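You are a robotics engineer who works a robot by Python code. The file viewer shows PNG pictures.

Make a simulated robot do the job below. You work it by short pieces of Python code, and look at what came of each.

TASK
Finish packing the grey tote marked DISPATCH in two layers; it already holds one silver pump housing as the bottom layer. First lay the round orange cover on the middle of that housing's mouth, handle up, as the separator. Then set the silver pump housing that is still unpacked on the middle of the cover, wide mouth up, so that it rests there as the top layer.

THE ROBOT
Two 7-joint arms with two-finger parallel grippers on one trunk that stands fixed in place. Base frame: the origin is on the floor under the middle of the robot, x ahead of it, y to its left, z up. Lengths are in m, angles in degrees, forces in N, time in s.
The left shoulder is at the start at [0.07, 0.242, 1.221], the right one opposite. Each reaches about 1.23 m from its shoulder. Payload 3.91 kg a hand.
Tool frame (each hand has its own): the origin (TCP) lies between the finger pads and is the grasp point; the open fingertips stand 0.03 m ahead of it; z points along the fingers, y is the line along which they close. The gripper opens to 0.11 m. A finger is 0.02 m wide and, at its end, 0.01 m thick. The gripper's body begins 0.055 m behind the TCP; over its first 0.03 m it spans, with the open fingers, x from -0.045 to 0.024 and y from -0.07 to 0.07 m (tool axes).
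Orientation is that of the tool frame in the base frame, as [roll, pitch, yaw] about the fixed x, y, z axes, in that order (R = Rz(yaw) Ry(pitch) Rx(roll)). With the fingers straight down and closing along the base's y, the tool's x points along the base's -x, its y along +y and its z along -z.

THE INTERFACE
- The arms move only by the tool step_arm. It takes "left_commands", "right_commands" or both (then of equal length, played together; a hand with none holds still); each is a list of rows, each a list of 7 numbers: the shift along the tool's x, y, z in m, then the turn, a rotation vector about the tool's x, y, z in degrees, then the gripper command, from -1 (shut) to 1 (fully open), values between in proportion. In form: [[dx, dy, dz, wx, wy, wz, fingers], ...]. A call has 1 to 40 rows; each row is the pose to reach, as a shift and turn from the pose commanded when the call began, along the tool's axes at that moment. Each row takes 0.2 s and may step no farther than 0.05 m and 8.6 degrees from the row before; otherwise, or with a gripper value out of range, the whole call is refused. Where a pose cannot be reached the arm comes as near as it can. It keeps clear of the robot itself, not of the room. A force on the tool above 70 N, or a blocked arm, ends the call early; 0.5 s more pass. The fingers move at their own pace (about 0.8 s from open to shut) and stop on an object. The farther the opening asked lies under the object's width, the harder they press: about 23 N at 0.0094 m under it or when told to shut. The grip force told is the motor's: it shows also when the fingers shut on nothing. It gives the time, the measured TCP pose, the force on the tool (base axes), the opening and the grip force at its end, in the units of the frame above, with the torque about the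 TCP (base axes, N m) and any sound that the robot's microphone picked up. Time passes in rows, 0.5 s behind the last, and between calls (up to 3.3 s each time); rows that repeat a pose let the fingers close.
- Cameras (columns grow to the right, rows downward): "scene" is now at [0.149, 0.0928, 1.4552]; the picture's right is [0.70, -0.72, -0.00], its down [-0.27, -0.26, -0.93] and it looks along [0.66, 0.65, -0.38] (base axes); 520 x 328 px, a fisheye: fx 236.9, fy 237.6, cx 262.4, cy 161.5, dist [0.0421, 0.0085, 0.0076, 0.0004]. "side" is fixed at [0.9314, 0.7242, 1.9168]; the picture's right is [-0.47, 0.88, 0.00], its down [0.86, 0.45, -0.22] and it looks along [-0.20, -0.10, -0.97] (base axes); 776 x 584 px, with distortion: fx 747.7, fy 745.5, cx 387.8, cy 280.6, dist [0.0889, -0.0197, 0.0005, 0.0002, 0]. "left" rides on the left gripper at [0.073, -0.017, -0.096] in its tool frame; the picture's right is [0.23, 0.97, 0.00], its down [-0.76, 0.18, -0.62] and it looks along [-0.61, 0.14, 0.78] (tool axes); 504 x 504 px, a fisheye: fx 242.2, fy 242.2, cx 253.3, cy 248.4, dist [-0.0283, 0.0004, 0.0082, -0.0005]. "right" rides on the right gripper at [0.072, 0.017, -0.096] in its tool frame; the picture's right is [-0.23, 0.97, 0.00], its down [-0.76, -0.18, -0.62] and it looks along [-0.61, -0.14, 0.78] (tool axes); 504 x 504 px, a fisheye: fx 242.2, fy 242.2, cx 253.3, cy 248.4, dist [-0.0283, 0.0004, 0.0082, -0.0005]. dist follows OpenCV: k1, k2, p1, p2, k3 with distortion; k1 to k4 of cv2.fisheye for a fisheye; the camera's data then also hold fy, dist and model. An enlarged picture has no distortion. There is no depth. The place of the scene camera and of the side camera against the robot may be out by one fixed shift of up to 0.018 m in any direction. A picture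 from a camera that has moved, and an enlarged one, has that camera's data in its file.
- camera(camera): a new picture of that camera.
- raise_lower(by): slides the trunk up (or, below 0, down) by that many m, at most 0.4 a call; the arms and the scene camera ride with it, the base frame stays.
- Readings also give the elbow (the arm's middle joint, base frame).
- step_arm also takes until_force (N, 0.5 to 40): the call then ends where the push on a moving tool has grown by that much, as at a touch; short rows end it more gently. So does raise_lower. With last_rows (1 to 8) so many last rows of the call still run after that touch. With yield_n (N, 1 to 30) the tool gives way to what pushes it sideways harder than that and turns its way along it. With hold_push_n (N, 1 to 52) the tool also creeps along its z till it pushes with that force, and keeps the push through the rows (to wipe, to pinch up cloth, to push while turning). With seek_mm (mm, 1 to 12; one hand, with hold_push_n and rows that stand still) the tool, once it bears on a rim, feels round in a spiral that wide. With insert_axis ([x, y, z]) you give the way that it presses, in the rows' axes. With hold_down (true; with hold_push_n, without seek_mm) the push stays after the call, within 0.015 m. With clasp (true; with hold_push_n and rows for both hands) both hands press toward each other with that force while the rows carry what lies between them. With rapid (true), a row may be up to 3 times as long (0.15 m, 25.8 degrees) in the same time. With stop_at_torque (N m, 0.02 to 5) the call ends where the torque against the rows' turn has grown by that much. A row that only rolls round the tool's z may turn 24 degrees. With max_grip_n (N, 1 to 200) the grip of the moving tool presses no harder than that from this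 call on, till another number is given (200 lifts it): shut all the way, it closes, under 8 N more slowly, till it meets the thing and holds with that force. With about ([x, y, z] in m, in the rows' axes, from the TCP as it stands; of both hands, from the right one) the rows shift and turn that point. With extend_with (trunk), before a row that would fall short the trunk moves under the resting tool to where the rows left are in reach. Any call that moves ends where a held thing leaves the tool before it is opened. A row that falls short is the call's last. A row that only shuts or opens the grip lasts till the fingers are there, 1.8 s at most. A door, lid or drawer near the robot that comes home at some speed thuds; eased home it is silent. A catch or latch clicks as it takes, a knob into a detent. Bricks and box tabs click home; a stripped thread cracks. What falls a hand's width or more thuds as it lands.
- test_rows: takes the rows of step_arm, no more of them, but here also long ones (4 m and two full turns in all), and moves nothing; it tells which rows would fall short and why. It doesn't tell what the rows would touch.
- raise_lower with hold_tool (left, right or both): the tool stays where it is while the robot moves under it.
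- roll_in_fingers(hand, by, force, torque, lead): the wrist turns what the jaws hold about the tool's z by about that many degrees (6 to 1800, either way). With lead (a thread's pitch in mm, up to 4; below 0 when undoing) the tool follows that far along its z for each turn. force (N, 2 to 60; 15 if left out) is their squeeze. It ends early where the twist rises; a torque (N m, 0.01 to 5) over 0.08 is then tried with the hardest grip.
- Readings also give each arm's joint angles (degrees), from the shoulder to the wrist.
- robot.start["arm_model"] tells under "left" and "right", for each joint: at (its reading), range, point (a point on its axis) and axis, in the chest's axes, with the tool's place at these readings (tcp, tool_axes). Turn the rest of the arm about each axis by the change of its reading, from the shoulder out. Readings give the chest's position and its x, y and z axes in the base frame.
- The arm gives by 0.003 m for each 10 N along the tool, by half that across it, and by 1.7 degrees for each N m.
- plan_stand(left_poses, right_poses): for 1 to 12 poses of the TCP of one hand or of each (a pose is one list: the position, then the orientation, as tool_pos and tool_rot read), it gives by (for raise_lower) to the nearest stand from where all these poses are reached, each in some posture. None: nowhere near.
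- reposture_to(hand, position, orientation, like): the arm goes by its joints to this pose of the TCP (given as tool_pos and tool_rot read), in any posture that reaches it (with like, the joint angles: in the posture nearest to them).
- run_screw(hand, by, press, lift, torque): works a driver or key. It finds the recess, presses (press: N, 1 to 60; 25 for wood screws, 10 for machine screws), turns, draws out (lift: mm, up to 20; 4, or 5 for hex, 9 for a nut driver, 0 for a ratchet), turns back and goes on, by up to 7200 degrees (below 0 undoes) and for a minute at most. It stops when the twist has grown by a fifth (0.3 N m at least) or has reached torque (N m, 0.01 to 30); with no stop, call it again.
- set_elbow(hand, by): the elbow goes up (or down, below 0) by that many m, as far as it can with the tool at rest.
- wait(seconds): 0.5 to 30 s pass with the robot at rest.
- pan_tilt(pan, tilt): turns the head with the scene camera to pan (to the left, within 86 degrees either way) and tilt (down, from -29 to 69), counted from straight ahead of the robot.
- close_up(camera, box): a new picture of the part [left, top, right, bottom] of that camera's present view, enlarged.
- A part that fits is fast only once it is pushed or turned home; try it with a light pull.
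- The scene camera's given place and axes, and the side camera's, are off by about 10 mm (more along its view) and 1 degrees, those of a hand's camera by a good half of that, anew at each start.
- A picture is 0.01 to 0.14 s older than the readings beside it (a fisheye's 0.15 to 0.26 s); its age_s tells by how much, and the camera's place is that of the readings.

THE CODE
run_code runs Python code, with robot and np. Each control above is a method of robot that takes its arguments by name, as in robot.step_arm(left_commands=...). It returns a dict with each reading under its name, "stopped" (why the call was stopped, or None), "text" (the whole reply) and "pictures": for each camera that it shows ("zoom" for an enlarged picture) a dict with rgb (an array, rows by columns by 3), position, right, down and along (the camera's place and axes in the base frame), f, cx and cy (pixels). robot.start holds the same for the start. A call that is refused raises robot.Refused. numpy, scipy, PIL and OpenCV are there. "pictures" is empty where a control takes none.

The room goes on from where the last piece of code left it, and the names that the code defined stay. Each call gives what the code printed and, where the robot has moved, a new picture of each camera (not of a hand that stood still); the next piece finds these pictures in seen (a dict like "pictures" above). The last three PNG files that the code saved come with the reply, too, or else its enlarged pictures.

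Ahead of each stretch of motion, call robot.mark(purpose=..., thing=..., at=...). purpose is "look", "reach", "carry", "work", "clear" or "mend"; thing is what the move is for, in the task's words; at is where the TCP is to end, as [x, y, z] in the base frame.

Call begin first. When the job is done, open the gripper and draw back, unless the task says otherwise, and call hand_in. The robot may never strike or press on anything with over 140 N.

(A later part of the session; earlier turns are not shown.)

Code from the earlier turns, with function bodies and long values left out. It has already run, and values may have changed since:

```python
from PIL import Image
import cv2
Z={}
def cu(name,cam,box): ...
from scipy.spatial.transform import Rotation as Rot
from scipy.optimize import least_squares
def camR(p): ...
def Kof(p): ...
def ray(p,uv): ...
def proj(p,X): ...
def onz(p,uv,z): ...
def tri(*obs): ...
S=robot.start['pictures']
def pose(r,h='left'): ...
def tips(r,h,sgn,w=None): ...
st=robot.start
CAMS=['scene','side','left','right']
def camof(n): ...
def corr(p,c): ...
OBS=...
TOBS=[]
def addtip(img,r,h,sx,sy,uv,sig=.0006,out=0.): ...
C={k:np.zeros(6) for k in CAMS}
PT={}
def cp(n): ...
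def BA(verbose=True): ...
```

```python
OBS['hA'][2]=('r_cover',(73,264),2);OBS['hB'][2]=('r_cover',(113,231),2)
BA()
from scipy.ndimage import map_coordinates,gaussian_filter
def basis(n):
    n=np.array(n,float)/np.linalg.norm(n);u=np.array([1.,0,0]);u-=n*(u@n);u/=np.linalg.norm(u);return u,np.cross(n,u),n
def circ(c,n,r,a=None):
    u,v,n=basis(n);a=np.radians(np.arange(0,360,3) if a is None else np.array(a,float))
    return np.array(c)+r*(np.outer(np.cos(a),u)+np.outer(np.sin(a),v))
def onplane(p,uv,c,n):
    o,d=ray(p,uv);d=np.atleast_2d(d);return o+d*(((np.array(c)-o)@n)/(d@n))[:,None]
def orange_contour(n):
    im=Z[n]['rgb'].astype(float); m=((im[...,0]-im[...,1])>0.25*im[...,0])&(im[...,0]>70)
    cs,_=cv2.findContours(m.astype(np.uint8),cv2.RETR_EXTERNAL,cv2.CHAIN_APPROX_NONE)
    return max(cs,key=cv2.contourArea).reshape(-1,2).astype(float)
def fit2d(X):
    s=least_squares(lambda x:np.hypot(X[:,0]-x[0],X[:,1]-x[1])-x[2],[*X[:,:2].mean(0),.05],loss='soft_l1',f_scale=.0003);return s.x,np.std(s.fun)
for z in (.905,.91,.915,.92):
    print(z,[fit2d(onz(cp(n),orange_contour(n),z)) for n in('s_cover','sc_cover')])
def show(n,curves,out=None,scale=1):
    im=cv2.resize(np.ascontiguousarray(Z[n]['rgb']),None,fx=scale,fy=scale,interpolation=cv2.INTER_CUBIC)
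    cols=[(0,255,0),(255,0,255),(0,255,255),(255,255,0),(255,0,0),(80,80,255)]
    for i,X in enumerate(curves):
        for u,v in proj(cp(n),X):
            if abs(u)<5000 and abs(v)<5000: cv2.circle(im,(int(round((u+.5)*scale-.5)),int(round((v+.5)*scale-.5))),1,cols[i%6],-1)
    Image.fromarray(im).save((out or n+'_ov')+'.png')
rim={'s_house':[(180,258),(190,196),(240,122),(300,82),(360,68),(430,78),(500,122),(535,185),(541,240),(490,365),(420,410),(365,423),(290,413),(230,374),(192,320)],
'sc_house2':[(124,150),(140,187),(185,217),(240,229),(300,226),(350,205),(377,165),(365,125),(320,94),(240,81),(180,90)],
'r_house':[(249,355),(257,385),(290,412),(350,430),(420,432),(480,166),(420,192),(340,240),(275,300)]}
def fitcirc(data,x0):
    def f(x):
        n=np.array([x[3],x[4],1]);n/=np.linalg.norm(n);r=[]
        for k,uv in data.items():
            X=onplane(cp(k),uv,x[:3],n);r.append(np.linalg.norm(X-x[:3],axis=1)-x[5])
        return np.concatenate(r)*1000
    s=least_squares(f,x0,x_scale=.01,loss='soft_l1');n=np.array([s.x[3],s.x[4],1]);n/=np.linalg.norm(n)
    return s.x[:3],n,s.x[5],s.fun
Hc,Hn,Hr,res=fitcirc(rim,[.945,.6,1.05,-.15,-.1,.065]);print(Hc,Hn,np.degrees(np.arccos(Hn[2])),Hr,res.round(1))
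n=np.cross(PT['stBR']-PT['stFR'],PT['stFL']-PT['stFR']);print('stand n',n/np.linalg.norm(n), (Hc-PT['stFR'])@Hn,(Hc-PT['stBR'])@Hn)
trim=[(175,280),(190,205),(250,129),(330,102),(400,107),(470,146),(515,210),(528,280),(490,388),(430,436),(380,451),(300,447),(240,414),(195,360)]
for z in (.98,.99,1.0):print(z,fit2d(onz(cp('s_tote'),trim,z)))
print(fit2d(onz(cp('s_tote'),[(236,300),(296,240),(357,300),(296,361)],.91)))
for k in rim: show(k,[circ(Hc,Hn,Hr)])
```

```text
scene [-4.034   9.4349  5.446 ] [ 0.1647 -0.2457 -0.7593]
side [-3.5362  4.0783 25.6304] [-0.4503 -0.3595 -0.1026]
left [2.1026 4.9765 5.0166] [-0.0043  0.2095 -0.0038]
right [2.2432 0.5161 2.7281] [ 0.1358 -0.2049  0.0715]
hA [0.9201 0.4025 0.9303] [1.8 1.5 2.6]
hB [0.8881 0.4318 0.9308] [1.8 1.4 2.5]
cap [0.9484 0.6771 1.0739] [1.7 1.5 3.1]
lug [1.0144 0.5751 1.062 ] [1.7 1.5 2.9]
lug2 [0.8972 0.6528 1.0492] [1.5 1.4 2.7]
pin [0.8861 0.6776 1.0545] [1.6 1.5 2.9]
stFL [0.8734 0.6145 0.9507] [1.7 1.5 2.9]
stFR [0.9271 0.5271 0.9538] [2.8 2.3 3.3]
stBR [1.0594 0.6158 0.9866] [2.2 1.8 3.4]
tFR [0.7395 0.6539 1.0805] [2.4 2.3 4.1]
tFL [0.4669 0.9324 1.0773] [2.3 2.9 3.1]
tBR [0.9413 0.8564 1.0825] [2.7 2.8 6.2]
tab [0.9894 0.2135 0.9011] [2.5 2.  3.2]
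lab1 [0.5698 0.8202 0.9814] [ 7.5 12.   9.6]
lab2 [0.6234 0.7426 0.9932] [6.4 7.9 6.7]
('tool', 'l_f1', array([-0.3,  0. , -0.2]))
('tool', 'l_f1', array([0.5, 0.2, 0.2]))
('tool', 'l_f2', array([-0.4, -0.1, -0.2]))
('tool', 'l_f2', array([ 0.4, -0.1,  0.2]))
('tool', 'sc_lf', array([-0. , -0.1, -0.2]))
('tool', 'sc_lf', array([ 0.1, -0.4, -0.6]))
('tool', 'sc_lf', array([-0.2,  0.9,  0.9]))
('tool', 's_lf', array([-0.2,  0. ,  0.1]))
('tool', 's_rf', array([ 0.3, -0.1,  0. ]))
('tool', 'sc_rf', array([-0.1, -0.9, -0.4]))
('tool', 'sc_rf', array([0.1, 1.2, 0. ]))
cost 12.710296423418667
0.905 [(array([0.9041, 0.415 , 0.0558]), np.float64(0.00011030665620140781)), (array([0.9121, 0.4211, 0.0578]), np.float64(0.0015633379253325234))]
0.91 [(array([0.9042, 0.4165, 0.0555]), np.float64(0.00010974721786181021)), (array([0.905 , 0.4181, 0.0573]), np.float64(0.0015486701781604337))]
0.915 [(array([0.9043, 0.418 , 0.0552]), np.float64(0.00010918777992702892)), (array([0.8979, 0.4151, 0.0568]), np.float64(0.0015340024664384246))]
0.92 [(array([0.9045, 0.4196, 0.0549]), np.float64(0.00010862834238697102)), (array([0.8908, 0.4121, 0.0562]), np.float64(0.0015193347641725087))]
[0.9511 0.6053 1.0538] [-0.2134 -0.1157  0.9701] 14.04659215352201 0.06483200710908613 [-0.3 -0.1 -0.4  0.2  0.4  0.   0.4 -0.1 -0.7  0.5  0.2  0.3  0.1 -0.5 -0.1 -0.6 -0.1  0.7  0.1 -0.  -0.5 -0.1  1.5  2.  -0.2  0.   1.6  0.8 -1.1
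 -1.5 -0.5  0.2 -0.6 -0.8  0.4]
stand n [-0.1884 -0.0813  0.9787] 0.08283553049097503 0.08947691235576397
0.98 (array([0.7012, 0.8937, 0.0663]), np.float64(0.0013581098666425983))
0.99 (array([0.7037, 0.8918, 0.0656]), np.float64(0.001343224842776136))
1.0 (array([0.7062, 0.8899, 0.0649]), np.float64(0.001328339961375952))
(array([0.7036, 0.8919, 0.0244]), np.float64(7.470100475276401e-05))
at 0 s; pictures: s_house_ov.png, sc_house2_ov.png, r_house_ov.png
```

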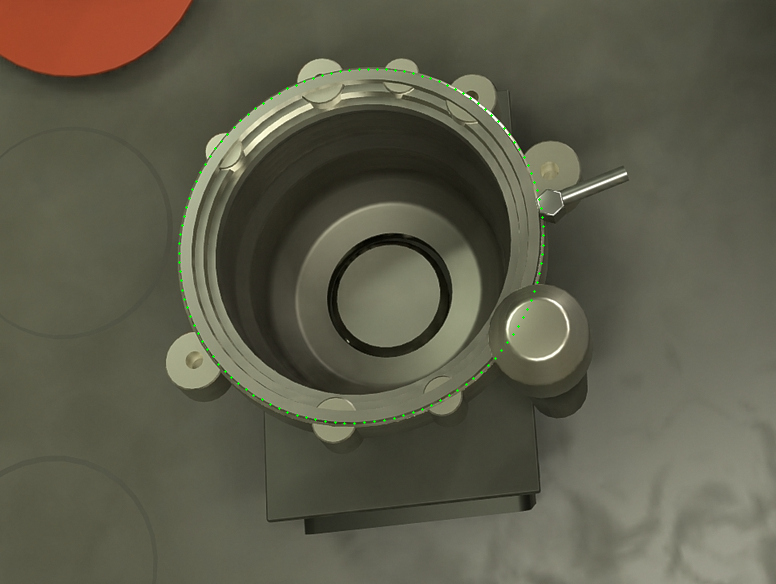

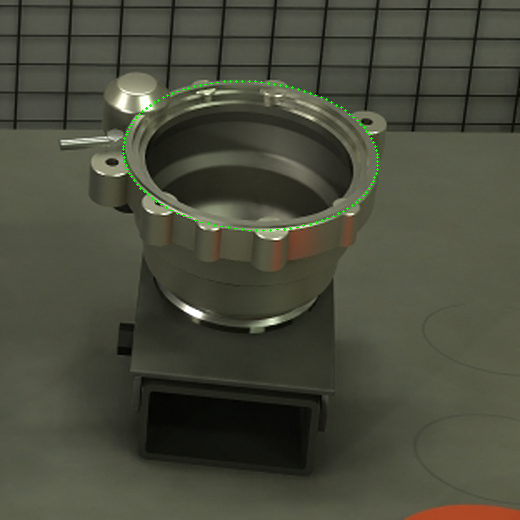

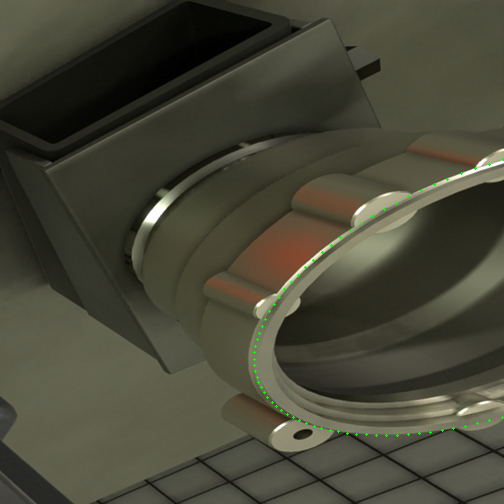

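```python
def Rdown(ydeg,n=(0,0,1)):
    z=-np.array(n,float)/np.linalg.norm(n);y=np.array([np.cos(np.radians(ydeg)),np.sin(np.radians(ydeg)),0]);y-=z*(y@z);y/=np.linalg.norm(y)
    return np.array([np.cross(y,z),y,z]).T
def g_of(w): return float(np.clip(w/.055-1,-1,1))
def bez(pts,t):
    P=[np.outer(np.ones_like(t),p) for p in pts]
    while len(P)>1: P=[a*(1-t[:,None])+b*t[:,None] for a,b in zip(P,P[1:])]
    return P[0]
def ease(n,a=.3):
    t=(np.arange(n)+.5)/n;v=np.sin(np.pi/2*np.clip(np.minimum(t,1-t)/a,0,1));return np.cumsum(v)/v.sum()
def sstep(s,a,b): t=np.clip((s-a)/(b-a),0,1);return t*t*(3-2*t)
def plan(P0,R0,path,R1,g0,g1,n,rw=(0,1),gw=(0,1)):
    L=np.r_[0,np.cumsum(np.linalg.norm(np.diff(path,axis=0),axis=1))];L/=L[-1]
    rv=Rot.from_matrix(R0.T@R1).as_rotvec(degrees=True);rows=[]
    for s in ease(n):
        p=np.array([np.interp(s,L,path[:,k]) for k in range(3)])
        rows.append([*map(float,R0.T@(p-P0)),*map(float,rv*(s if rw==(0,1) else sstep(s,*rw))),float(np.clip(g0+(g1-g0)*sstep(s,*gw),-1,1))])
    a=np.diff(np.r_[np.zeros((1,7)),rows],axis=0)
    print('max step',np.linalg.norm(a[:,:3],axis=1).max().round(4),np.linalg.norm(a[:,3:6],axis=1).max().round(2))
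    return rows
TT=np.linspace(0,1,200)
def brief(r):
    for k in ['stopped','clock','left_tool_pos','left_tool_rot','left_wrist_force','left_ft_torque','left_width','left_finger_force','left_joint angles','left_elbow','right_tool_pos']: print(k,r.get(k))
    ex=set(r)-set(st)
    for k in ex: print(k,r[k])
e=onz(cp('s_cover'),[(289,292),(437,238),(309,314),(455,261)],.93);d=e[1]-e[0];hy=np.degrees(np.arctan2(d[1],d[0]));d=e[3]-e[2];print(hy,np.degrees(np.arctan2(d[1],d[0])))
P0,R0=pose(st);P1=np.array([.904,.417,.995]);R1=Rdown(hy-90)
rows=plan(P0,R0,bez([P0,[.72,.44,1.17],[.904,.417,1.15],P1],TT),R1,1,g_of(.04),16,rw=(0,.85),gw=(.1,.8))
t=robot.test_rows(left_commands=rows);print(t['text'])
def p6(P,R): return [*map(float,P),*map(float,Rot.from_matrix(R).as_euler('xyz',degrees=True))]
print(robot.plan_stand(left_poses=[p6([.904,.417,.944],R1),p6([.704,.892,1.02],R1),p6([.704,.892,1.2],R1),p6([.978,.552,1.055],Rdown(115,Hn)),p6([.95,.54,1.22],Rdown(115,Hn)),p6([.73,.84,1.07],Rdown(115)),p6([.76,.86,1.07],Rdown(150))])['text'])
```

```text
138.61712806820412 138.4873942403122
max step 0.0447 5.77
every row is in reach
by: 0.0
at 0 s; pictures: scene, side
```

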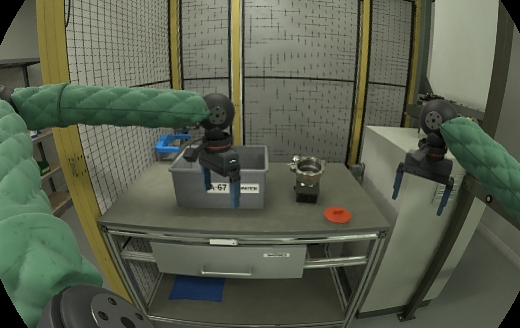

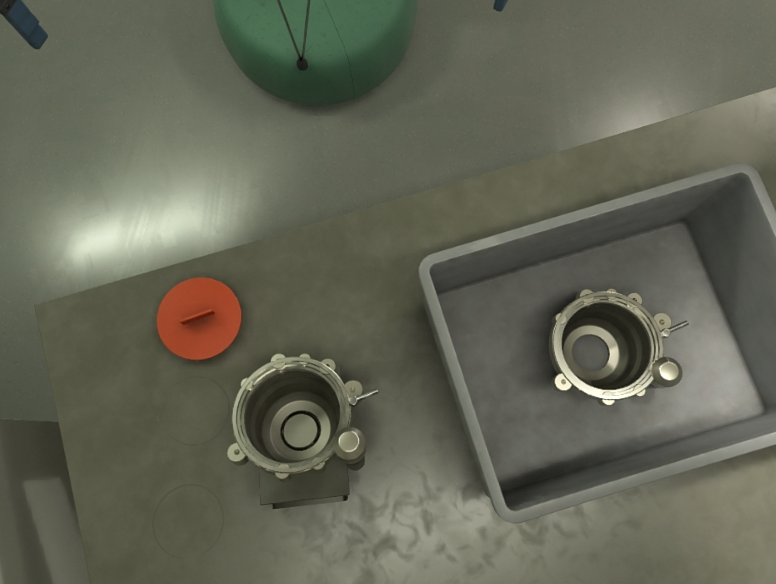

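```python
def cu(name,cam,box,save=True):
    p=robot.close_up(camera=cam,box=[int(round(b)) for b in box])['pictures']['zoom']; Z[name]=p
    if save: Image.fromarray(p['rgb']).save(name+'.png')
    return p
cu('s_tote2','side',[540,286,700,406],False);cu('s_house2','side',[215,350,389,481],False)
robot.mark(purpose='reach',thing='round orange cover',at=[.904,.417,.944])
r1=robot.step_arm(left_commands=rows);brief(r1)
CP,CR=P1.copy(),R1.copy()
```

```text
stopped None
clock 4.8
left_tool_pos [0.9034, 0.416, 0.9951]
left_tool_rot [179.7, 0.0, 138.8]
left_wrist_force [0.4, -0.1, 0.2]
left_ft_torque [-0.02, 0.01, 0.03]
left_width 0.0413
left_finger_force 0.1
left_joint angles [-60.1, 141.1, 35.5, 81.6, 120.5, -61.9, -17.2]
left_elbow [0.464, 0.5655, 1.4128]
right_tool_pos [0.7308, 0.129, 1.1805]
left joints allow a turn about the tool's z of [150.0, -190.0]
at 5 s; pictures: scene, left, side, 023_zoom.png, 024_zoom.png
```

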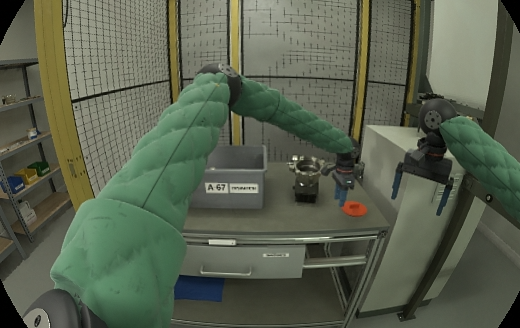

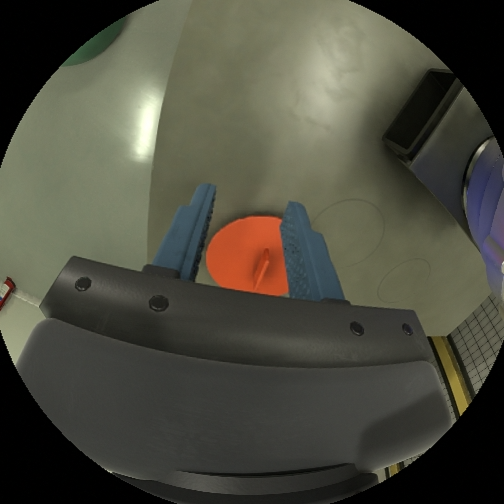

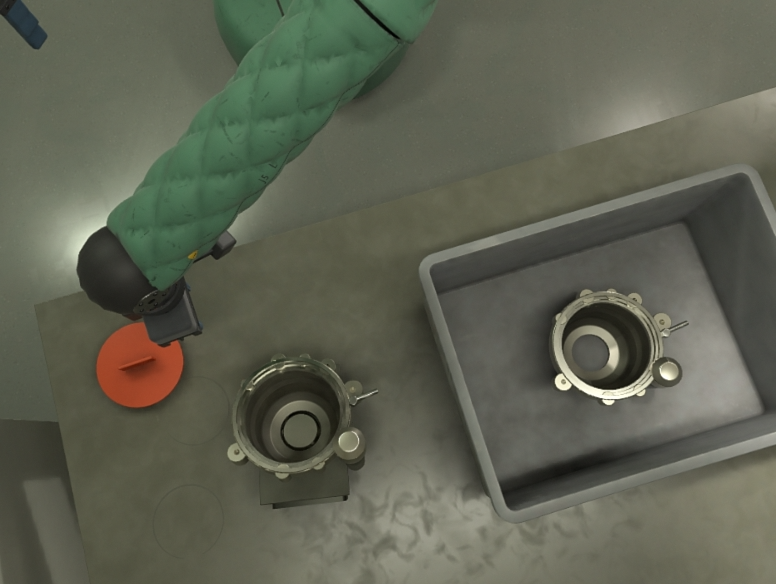

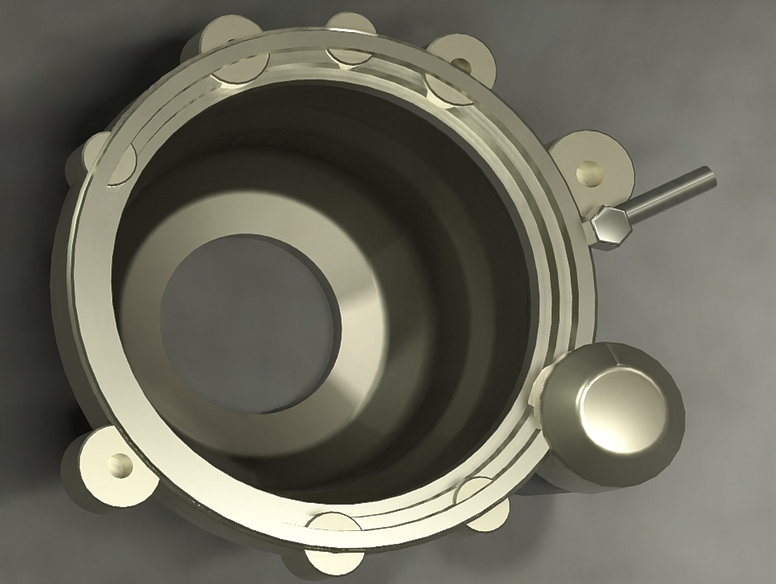

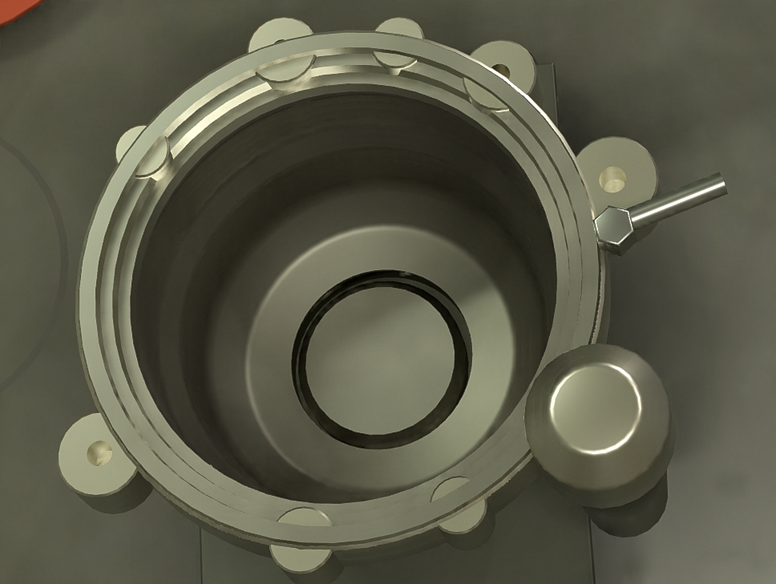

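```python
print(r1['text'])
for k in seen: Z[{'side':'s','scene':'sc','left':'l','right':'r'}[k]+'_1']=seen[k]
cu('s_cover1','side',[75,290,215,420])
cu('l_cover1','left',[180,170,320,310])
cu('sc_cover1','scene',[322,170,374,222])
```

```text
clock: 4.8
left_tool_pos: [0.9034, 0.416, 0.9951]
left_tool_rot: [179.7, 0.0, 138.8]
left_wrist_force: [0.4, -0.1, 0.2]
left_ft_torque: [-0.02, 0.01, 0.03]
left_width: 0.0413
left_finger_force: 0.1
left_joint angles: [-60.1, 141.1, 35.5, 81.6, 120.5, -61.9, -17.2]
left_elbow: [0.464, 0.5655, 1.4128]
right_tool_pos: [0.7308, 0.129, 1.1805]
right_tool_rot: [-179.9, -0.2, -180.0]
right_wrist_force: [0.6, 0.7, -0.7]
right_ft_torque: [-0.02, -0.05, 0.01]
right_width: 0.11
right_finger_force: 0.1
right_joint angles: [83.4, 11.5, -64.3, 94.6, 84.4, -114.6, 80.3]
right_elbow: [0.6036, -0.3156, 1.1731]
left joints allow a turn about the tool's z of: [150.0, -190.0]
trunk travel left (down, up): [-0.666, 0.274]
chest position: [0.0134, 0.0042, 1.2206]
chest axes: [[0.9999, -0.0001, -0.0112], [0.0, 1.0, -0.0031], [0.0112, 0.0031, 0.9999]]
head pan, tilt: [44.3, 21.7]
at 5 s; pictures: s_cover1.png, l_cover1.png, sc_cover1.png
```

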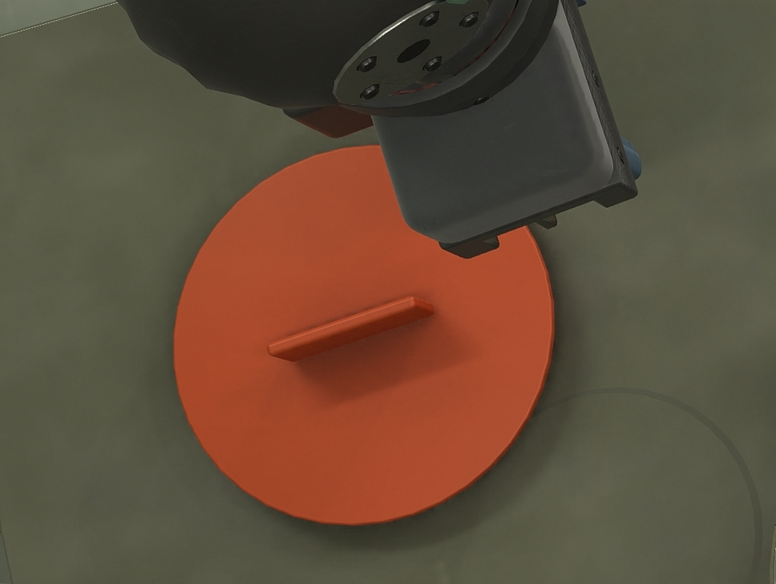

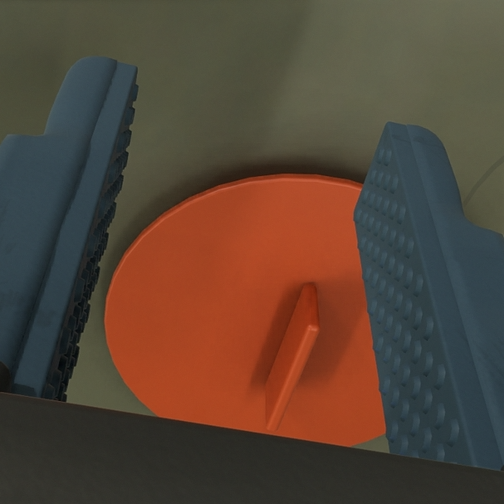

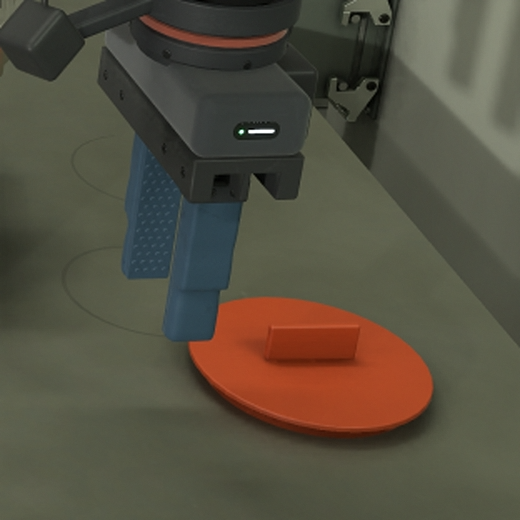

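```python
cu('l_stand1','left',[375,60,504,290])
cu('sc_house1','scene',[284,152,336,204])
cu('r_cover1','right',[340,150,480,290])
```

```text
at 5 s; pictures: l_stand1.png, sc_house1.png, r_cover1.png
```

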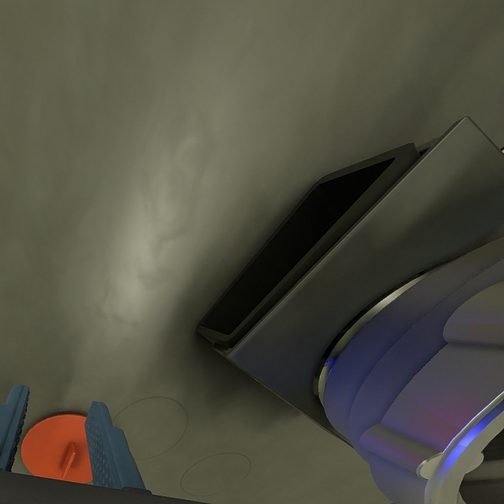

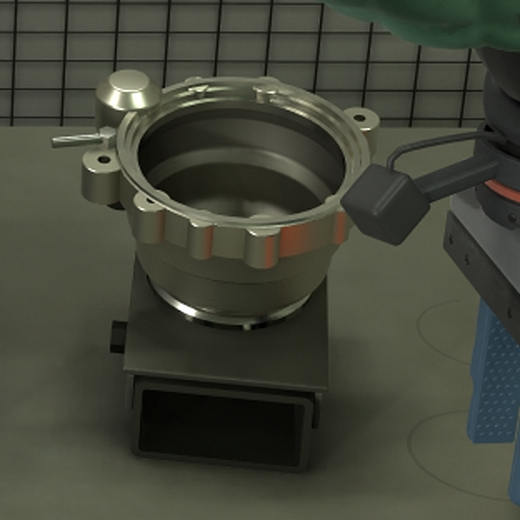

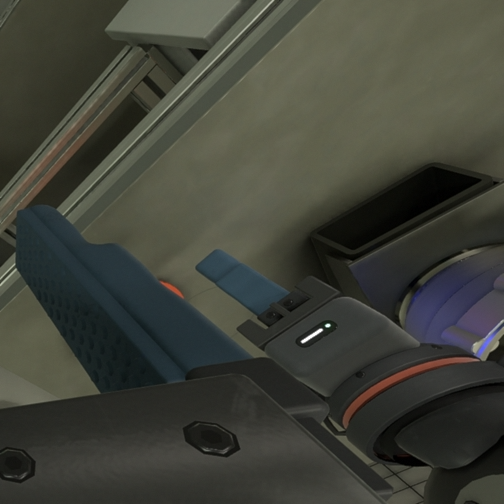

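```python
OBS['hA1']=[('s_cover1',(269,350),3),('sc_cover1',(359,326),1.5),('l_cover1',(272,429),2.5)]
OBS['hB1']=[('s_cover1',(416,301),3),('sc_cover1',(270,327),1.5),('l_cover1',(313,326),2.5)]
OBS['stFL']+=[('l_stand1',(466,117),2),('sc_house1',(124,370),1.5)]
OBS['stFR']+=[('l_stand1',(229,352),2),('sc_house1',(328,388),1.5)]
OBS['lug'].append(('sc_house1',(361,118),1));OBS['lug2'].append(('sc_house1',(103,159),1));OBS['cap'].append(('sc_house1',(129,77),1.5))
addtip('l_cover1',r1,'left',1,-1,(137,66));addtip('l_cover1',r1,'left',1,1,(388,122));addtip('l_cover1',r1,'left',-1,1,(354,217))
addtip('sc_cover1',r1,'left',1,1,(129,279),.001);addtip('sc_cover1',r1,'left',0,-1,(191,340),.001,.009)
addtip('r_cover1',r1,'left',0,-1,(205,258),.0012,.009)
BA()
for z in (.905,.91,.915):
    print(z,[fit2d(onz(cp(n),orange_contour(n),z))[0] for n in('s_cover1','sc_cover1','l_cover1')])
e=onz(cp('s_cover1'),[(272,343),(413,296),(294,361),(432,314)],.93);print([np.degrees(np.arctan2(d[1],d[0])) for d in (e[1]-e[0],e[3]-e[2],PT['hB1']-PT['hA1'])])
print((PT['hB1']+PT['hA1'])/2)
```

```text
scene [-4.6138  7.2388  5.4863] [-0.049  -0.1848 -0.7116]
side [-4.4113  2.4127 24.4158] [-0.5911 -0.3159 -0.0681]
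left [1.2018 4.2848 6.3038] [-0.0646  0.3152 -0.02  ]
right [0.9967 0.696  4.5537] [ 0.2194 -0.2124  0.05  ]
hA [0.9208 0.4018 0.9283] [1.1 0.8 1.2]
hB [0.8887 0.4312 0.9288] [1.  0.8 1.2]
cap [0.9492 0.6769 1.0721] [1.2 1.  1.2]
lug [1.0154 0.5744 1.0597] [1.  0.9 1. ]
lug2 [0.8977 0.6526 1.0474] [1.1 0.9 1. ]
pin [0.8867 0.6775 1.0525] [1.1 1.  1.5]
stFL [0.8743 0.6143 0.9482] [0.8 0.9 1. ]
stFR [0.9285 0.5274 0.9509] [1.8 1.4 1.5]
stBR [1.0608 0.6154 0.9841] [1.2 1.1 1.5]
tFR [0.7397 0.6538 1.0792] [2.3 2.2 3.8]
tFL [0.467  0.9331 1.0763] [2.2 2.8 3. ]
tBR [0.9422 0.857  1.0799] [2.3 2.4 5.3]
tab [0.9903 0.2124 0.8991] [1.7 1.3 2.1]
lab1 [0.5708 0.8213 0.9793] [ 6.9 11.   8.4]
lab2 [0.6238 0.7428 0.9918] [6.  7.5 5.9]
hA1 [1.0087 0.3659 0.928 ] [1.1 0.7 1.1]
hB1 [0.9767 0.3954 0.9286] [1.  0.7 1.2]
('tool', 'l_f1', array([-0.3,  0.1, -0.2]))
('tool', 'l_f1', array([0.7, 0.3, 0.3]))
('tool', 'l_f2', array([-0.5,  0.9,  0.3]))
('tool', 'l_f2', array([0.4, 0.8, 0.7]))
('tool', 'sc_lf', array([-0. , -0.1, -0.1]))
('tool', 'sc_lf', array([ 0.1, -0.4, -0.5]))
('tool', 'sc_lf', array([-0.2,  0.8,  0.8]))
('tool', 's_lf', array([-0.3, -0.1,  0.2]))
('tool', 's_rf', array([ 0.1,  0. , -0.1]))
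('tool', 'sc_rf', array([-0.1, -0.5, -0.3]))
('tool', 'sc_rf', array([ 0.1,  1.6, -0. ]))
('tool', 'l_cover1', array([ 0.1,  0.4, -0.1]))
('tool', 'l_cover1', array([-0.9, -0.7, -0.4]))
('tool', 'l_cover1', array([-0.9, -0.9, -0.4]))
('tool', 'sc_cover1', array([-0.2, -0.2, -0.4]))
('tool', 'sc_cover1', array([ 0.2, -0.6, -0.1]))
('tool', 'r_cover1', array([ 0.5, -0.9, -0.4]))
cost 24.560791040113877
0.905 [array([0.9933, 0.379 , 0.0557]), array([0.9981, 0.3829, 0.0578]), array([0.9894, 0.3744, 0.0503])]
0.91 [array([0.9929, 0.3807, 0.0555]), array([0.9903, 0.3802, 0.0573]), array([0.9855, 0.3764, 0.049 ])]
0.915 [array([0.9926, 0.3824, 0.0552]), array([0.9825, 0.3776, 0.0567]), array([0.9815, 0.3784, 0.0476])]
[np.float64(136.75683274390482), np.float64(137.11908293152692), np.float64(137.25563632882128)]
[0.9927 0.3806 0.9283]
at 5 s; pictures: none, as the robot has not moved
```

```python
Pm,Rm=pose(r1)
P1=np.array([.9928,.3806,.9425]);R1=Rdown(47.0)
rows=plan(Pm,Rm,bez([Pm,[.97,.39,.997],[.9928,.3806,.99],P1],TT),R1,g_of(.04),g_of(.03),8,rw=(0,.7),gw=(.0,.8))
print(robot.test_rows(left_commands=rows)['text'])
robot.mark(purpose='reach',thing='round orange cover',at=P1.tolist())
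r2=robot.step_arm(left_commands=rows);brief(r2)
cu('l_cover2','left',[150,110,360,320]);cu('sc_cover2','scene',[328,176,380,228])
```

```text
max step 0.0204 0.58
left hand would fall short: row 4, 5, 6, 7, 8 (row 4: joint 1, 2 at its end (1 is at the shoulder); short by 0.009 m and 0.0 degrees; another posture of the arm reaches the last pose; with extend_with the robot looks for a place from which the rows are in reach)
stopped None
clock 6.2
left_tool_pos [0.9537, 0.3971, 0.995]
left_tool_rot [179.9, 0.3, 137.4]
left_wrist_force [-0.1, -0.3, 0.8]
left_ft_torque [0.01, 0.02, -0.02]
left_width 0.0333
left_finger_force 0.1
left_joint angles [-64.8, 145.6, 38.8, 72.5, 123.2, -64.1, -21.5]
left_elbow [0.4977, 0.528, 1.3895]
right_tool_pos [0.7299, 0.1297, 1.1824]
left joints allow a turn about the tool's z of [150.0, -190.0]
left hand out of reach, approached as far as the arm can row 4 (row 4: joint 1, 2 at its end (1 is at the shoulder); short by 0.009 m and 0.0 degrees)
at 6 s; pictures: scene, left, side, l_cover2.png, sc_cover2.png
```

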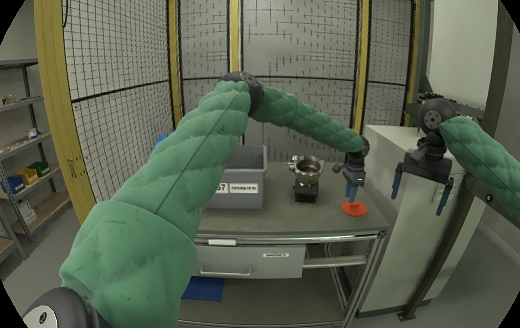

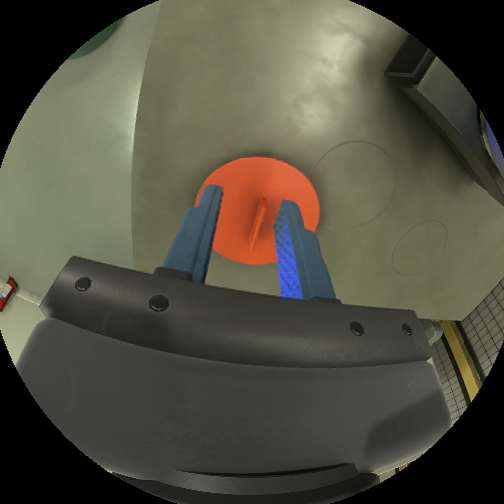

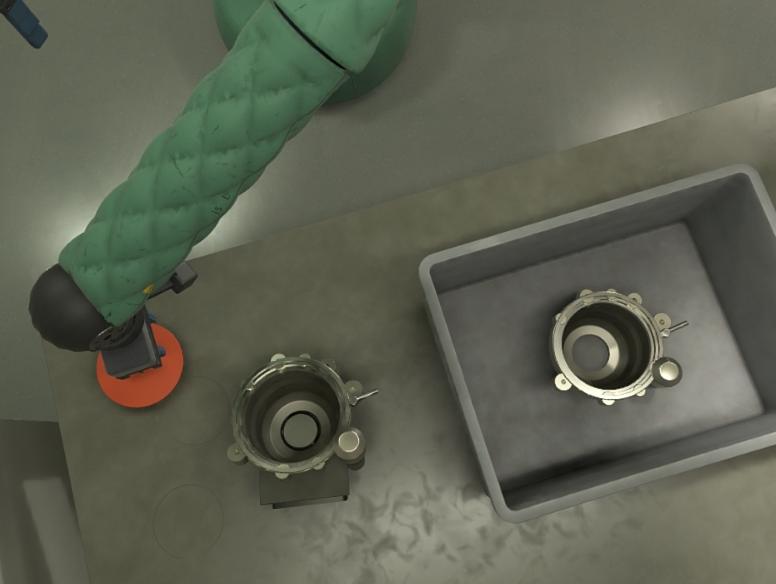

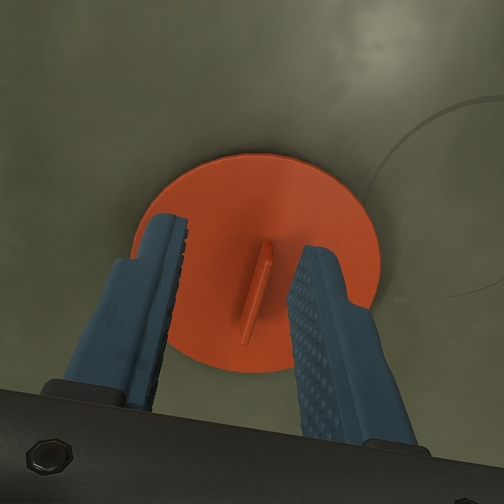

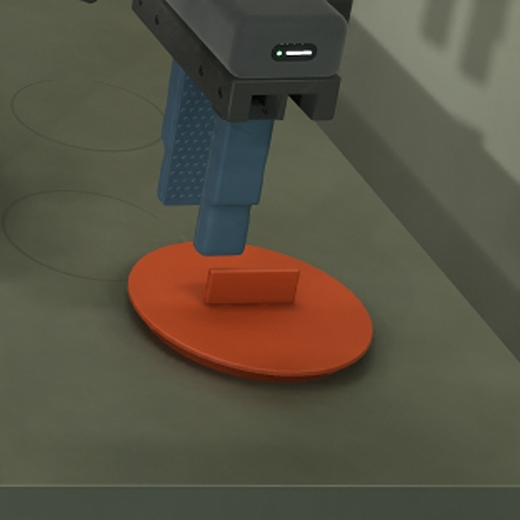

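```python
AM=st['arm_model']['left'];q0=np.array(AM['at']);LIM=np.array(AM['range']);AP=np.array(AM['point']);AX=np.array(AM['axis']);AX/=np.linalg.norm(AX,axis=1)[:,None]
def fk(q,r,dz=0):
    R=np.eye(3);t=np.zeros(3);pts=[]
    for i in range(7):
        pts.append(R@AP[i]+t)
        Ri=Rot.from_rotvec(AX[i]*np.radians(q[i]-q0[i])).as_matrix();t=t+R@(AP[i]-Ri@AP[i]);R=R@Ri
    Cx=np.array(r['chest axes']).T;c=np.array(r['chest position'])+[0,0,dz]
    return Cx@(R@np.array(AM['tcp'])+t)+c,Cx@R@np.array(AM['tool_axes']).T,np.array(pts)@Cx.T+c
for r in (st,r1,r2):
    P,R,pts=fk(r['left_joint angles'],r);print(P,np.array(r['left_tool_pos'])-P,Rot.from_matrix(R).as_euler('xyz',degrees=True),pts[3])
qn=np.array(r2['left_joint angles']);OFF=np.array(r2['left_tool_pos'])-fk(qn,r2)[0]
from scipy.optimize import minimize
def margin(P,R,dz=0,q=qn):
    def eq(x):
        p,Rr,_=fk(x[:7],r2,dz);return np.r_[(p+OFF-P)*100,Rot.from_matrix(Rr@R.T).as_rotvec()*30]
    s=minimize(lambda x:-x[7],np.r_[q,0],constraints=[{'type':'eq','fun':eq},{'type':'ineq','fun':lambda x:np.r_[x[:7]-LIM[:,0]-x[7],LIM[:,1]-x[:7]-x[7]]}],method='SLSQP',options={'maxiter':100})
    return round(s.x[7],1),s.x[:7].round(0),round(np.abs(eq(s.x)).max(),3)
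def lean(R,a): return R@Rot.from_rotvec([0,np.radians(a),0]).as_matrix()
tipc=np.array([.9928,.3806,.913])
for a in (0,-10,-15,-20,-25):
    R=lean(Rdown(47),a)
    for dz in (.1,0,-.1,-.2):
        print(a,dz,R[:,2].round(2),margin(tipc-.03*R[:,2],R,dz))
print('other',margin(tipc+[0,0,.03],Rdown(47),0,np.array([100,30,-120,70,110,-70,-20.])))
for dz in (0,-.1):
    print('house',margin(np.array([.978,.552,1.055]),Rdown(115,Hn),dz),'tote',margin(np.array([.704,.892,1.02]),Rdown(60),dz))
```

```text
[0.437  0.536  1.1665] [ 0.0077  0.0041 -0.0048] [ 179.853     0.3563 -179.9198] [-0.0168  0.7405  1.4179]
[0.8946 0.4137 1.0055] [ 0.0088  0.0023 -0.0104] [179.2616   0.1635 138.8221] [0.4669 0.5639 1.4107]
[0.9464 0.3924 1.0052] [ 0.0073  0.0047 -0.0102] [179.4105   0.4549 137.409 ] [0.5031 0.5273 1.3896]
0 0.1 [ 0.  0. -1.] (np.float64(-9.5), array([-75., 156.,  28.,  60., 138., -54., -31.]), np.float64(0.0))
0 0 [ 0.  0. -1.] (np.float64(-4.6), array([-71., 152.,  37.,  63., 129., -62., -26.]), np.float64(0.0))
0 -0.1 [ 0.  0. -1.] (np.float64(-1.1), array([-67., 148.,  45.,  64., 123., -72., -24.]), np.float64(0.0))
0 -0.2 [ 0.  0. -1.] (np.float64(0.7), array([-65., 146.,  55.,  62., 118., -82., -23.]), np.float64(0.0))
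-10 0.1 [ 0.13 -0.12 -0.98] (np.float64(-7.0), array([-73., 154.,  25.,  65., 145., -43., -36.]), np.float64(0.0))
-10 0 [ 0.13 -0.12 -0.98] (np.float64(-1.8), array([-68., 149.,  34.,  69., 134., -51., -29.]), np.float64(0.0))
-10 -0.1 [ 0.13 -0.12 -0.98] (np.float64(1.9), array([-64., 145.,  42.,  69., 128., -60., -26.]), np.float64(0.0))
-10 -0.2 [ 0.13 -0.12 -0.98] (np.float64(4.0), array([-62., 143.,  51.,  68., 123., -71., -24.]), np.float64(0.0))
-15 0.1 [ 0.19 -0.18 -0.97] (np.float64(-6.0), array([-72., 153.,  24.,  68., 150., -37., -40.]), np.float64(0.0))
-15 0 [ 0.19 -0.18 -0.97] (np.float64(-0.6), array([-67., 148.,  32.,  71., 138., -45., -32.]), np.float64(0.0))
-15 -0.1 [ 0.19 -0.18 -0.97] (np.float64(3.2), array([-63., 144.,  40.,  72., 130., -55., -27.]), np.float64(0.0))
-15 -0.2 [ 0.19 -0.18 -0.97] (np.float64(5.5), array([-60., 141.,  49.,  70., 126., -65., -25.]), np.float64(0.0))
-20 0.1 [ 0.25 -0.23 -0.94] (np.float64(-5.1), array([-71., 152.,  22.,  70., 158., -32., -47.]), np.float64(0.0))
-20 0 [ 0.25 -0.23 -0.94] (np.float64(0.4), array([-66., 147.,  30.,  73., 142., -40., -36.]), np.float64(0.0))
-20 -0.1 [ 0.25 -0.23 -0.94] (np.float64(4.5), array([-62., 143.,  38.,  74., 134., -49., -29.]), np.float64(0.0))
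-20 -0.2 [ 0.25 -0.23 -0.94] (np.float64(7.0), array([-59., 140.,  47.,  73., 128., -59., -26.]), np.float64(0.0))
-25 0.1 [ 0.31 -0.29 -0.91] (np.float64(-4.5), array([-70., 151.,  21.,  71., 167., -28., -56.]), np.float64(0.0))
-25 0 [ 0.31 -0.29 -0.91] (np.float64(1.3), array([-65., 146.,  29.,  75., 148., -34., -41.]), np.float64(0.0))
-25 -0.1 [ 0.31 -0.29 -0.91] (np.float64(5.6), array([-60., 141.,  36.,  76., 138., -43., -33.]), np.float64(0.0))
-25 -0.2 [ 0.31 -0.29 -0.91] (np.float64(8.3), array([-58., 139.,  45.,  75., 131., -53., -28.]), np.float64(0.0))
other (np.float64(37.8), array([  95.,   37., -109.,   63.,  101.,  -77.,  -19.]), np.float64(0.0))
house (np.float64(6.8), array([-59., 140.,  33.,  68., 117., -58.,  39.]), np.float64(0.0)) tote (np.float64(28.2), array([-38., 119.,   3.,  70., 128., -66., -48.]), np.float64(0.0))
house (np.float64(9.2), array([-57., 138.,  42.,  67., 113., -68.,  39.]), np.float64(0.0)) tote (np.float64(33.5), array([-32., 113.,  15.,  68., 116., -80., -44.]), np.float64(0.0))
at 6 s; pictures: none, as the robot has not moved
```

```python
Z['l_2']=seen['left']
OBS['hA1']+=[('l_cover2',(246,344),1.5),('sc_cover2',(299,269),1.5)]
OBS['hB1']+=[('l_cover2',(268,259),1.5),('sc_cover2',(209,269),1.5)]
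addtip('l_cover2',r2,'left',1,-1,(188,218));addtip('l_cover2',r2,'left',1,1,(305,245));addtip('l_cover2',r2,'left',-1,1,(287,299))
addtip('sc_cover2',r2,'left',1,1,(164,205),.001);addtip('sc_cover2',r2,'left',0,-1,(221,255),.001,.009)
BA(False);print(PT['hA1'],PT['hB1'],(PT['hB1']+PT['hA1'])/2)
tipc=(PT['hB1']+PT['hA1'])/2+[0,0,-.0145]
R1=lean(Rdown(47),-12);P1=tipc-.03*R1[:,2]
robot.mark(purpose='reach',thing='round orange cover',at=P1.tolist())
r3=robot.raise_lower(by=-.14,hold_tool='left');brief(r3)
def ok(rows):
    t=robot.test_rows(left_commands=rows)['text'];print(t);return t.startswith('every row')
Pm,Rm=pose(r3)
rows=plan(Pm,Rm,bez([Pm,P1+[-.006,.005,.04],P1],TT),R1,g_of(.032),g_of(.032),8,rw=(0,.85))
if ok(rows) and not r3['stopped']:
    r4=robot.step_arm(left_commands=rows);brief(r4);print(P1,p6(P1,R1))
    cu('l_cover4','left',[140,100,370,330])
    u,v=proj(corr(robot.camera(camera='scene')['pictures']['scene'],C['scene']),tipc)[0];cu('sc_cover4','scene',[u-26,v-30,u+26,v+22])
```

```text
cost 36.05844693041675
[1.0087 0.3665 0.9283] [0.9759 0.3958 0.9295] [0.9923 0.3811 0.9289]
stopped None
clock 8.8
left_tool_pos [0.9541, 0.397, 0.9953]
left_tool_rot [179.9, 0.2, 137.4]
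left_wrist_force [-0.2, 0.1, 0.4]
left_ft_torque [0.0, 0.0, 0.01]
left_width 0.0333
left_finger_force 0.0
left_joint angles [-56.6, 145.8, 39.9, 71.0, 126.2, -73.5, -23.1]
left_elbow [0.4677, 0.5239, 1.3128]
right_tool_pos [0.7296, 0.1284, 1.0436]
max step 0.0104 3.27
every row is in reach
stopped None
clock 11.3
left_tool_pos [0.9868, 0.3826, 0.9428]
left_tool_rot [-180.0, 12.1, 137.0]
left_wrist_force [0.8, 1.0, -0.2]
left_ft_torque [-0.01, 0.0, 0.01]
left_width 0.0333
left_finger_force 0.1
left_joint angles [-62.1, 143.6, 43.9, 70.4, 126.8, -61.5, -25.0]
left_elbow [0.483, 0.5399, 1.2667]
right_tool_pos [0.7309, 0.1305, 1.0415]
left joints allow a turn about the tool's z of [140.0, -200.0]
[0.9877 0.3854 0.9437] [0.987737235915872, 0.38538925154862447, 0.9437247441302838, -179.99999999999997, 11.999999999999991, 137.0]
at 11 s; pictures: scene, right, left, side, l_cover4.png, sc_cover4.png
```

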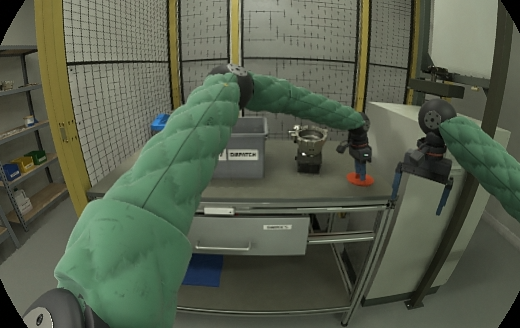

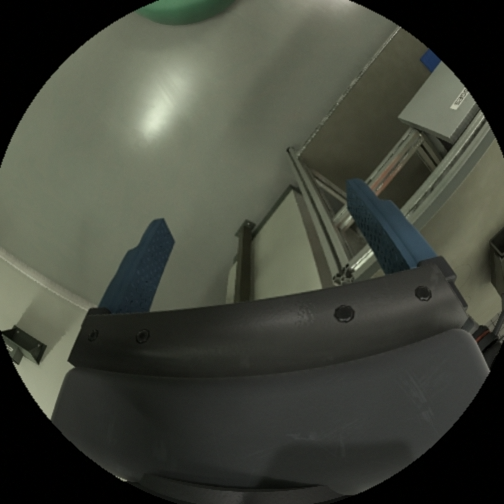

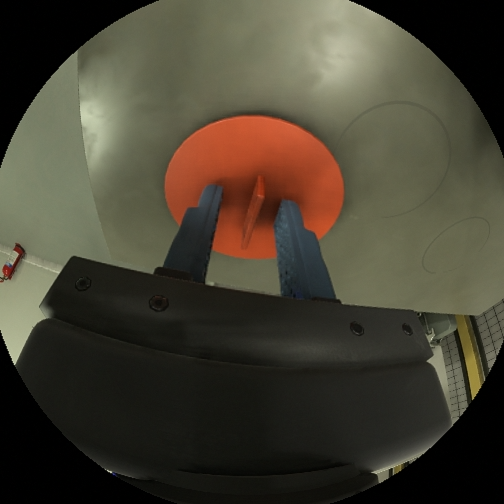

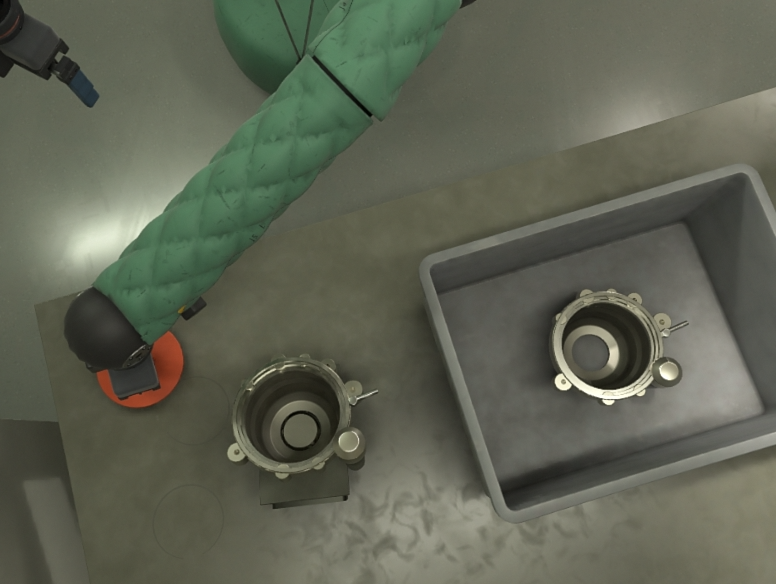

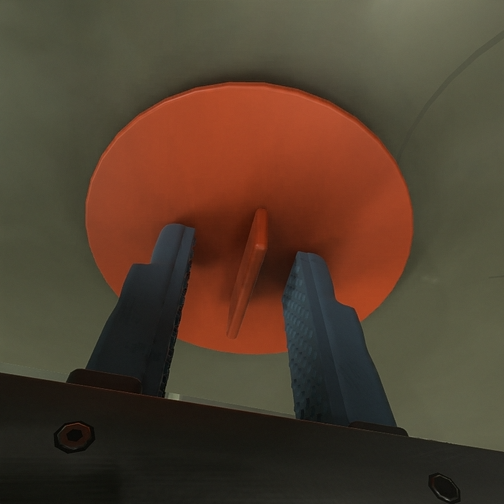

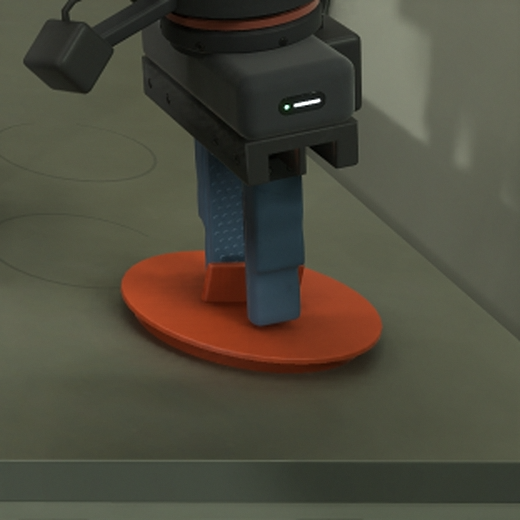

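```python
OBS['hA1']+=[('l_cover4',(232,337),1.5)]
OBS['hB1']+=[('l_cover4',(261,245),1.5),('sc_cover4',(207,264),1.5)]
BA(False);hc=(PT['hB1']+PT['hA1'])/2;print(PT['hA1'],PT['hB1'],hc)
Pm,Rm=pose(r4)
X=onz(cp('l_cover4'),[(232,337),(261,245)],.929);print((X-Pm)@Rm,(hc-Pm)@Rm)
dy=float(((X-Pm)@Rm)[:,1].mean());print(dy)
dy=float(np.clip(dy,-.003,.003))
robot.mark(purpose='reach',thing='round orange cover',at=(Pm+dy*Rm[:,1]).tolist())
r5=robot.step_arm(left_commands=[[0,dy,0,0,0,0,g_of(.02)],[0,dy,0,0,0,0,-1],[0,dy,0,0,0,0,-1]]);brief(r5)
cu('l_cover5','left',[140,100,370,330])
```

```text
cost 37.60238911809496
[1.0086 0.3663 0.9282] [0.9759 0.3957 0.9297] [0.9922 0.381  0.929 ]
[[-0.0219  0.0025  0.0188]
 [ 0.0182  0.0023  0.0102]] [-0.0021  0.0025  0.0146]
0.0023877481763987128
stopped None
clock 12.2
left_tool_pos [0.9888, 0.385, 0.9425]
left_tool_rot [-179.9, 12.2, 137.0]
left_wrist_force [0.4, -0.5, 1.4]
left_ft_torque [-0.02, -0.06, 0.01]
left_width 0.003
left_finger_force 22.9
left_joint angles [-62.4, 143.7, 44.0, 69.9, 127.0, -61.6, -25.4]
left_elbow [0.4848, 0.5459, 1.2667]
right_tool_pos [0.7307, 0.1304, 1.0416]
right_mean force [-0.01, 0.12, 0.12]
left_mean force [0.61, -0.06, 1.21]
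left joints allow a turn about the tool's z of [140.0, -200.0]
at 12 s; pictures: scene, left, side, l_cover5.png
```

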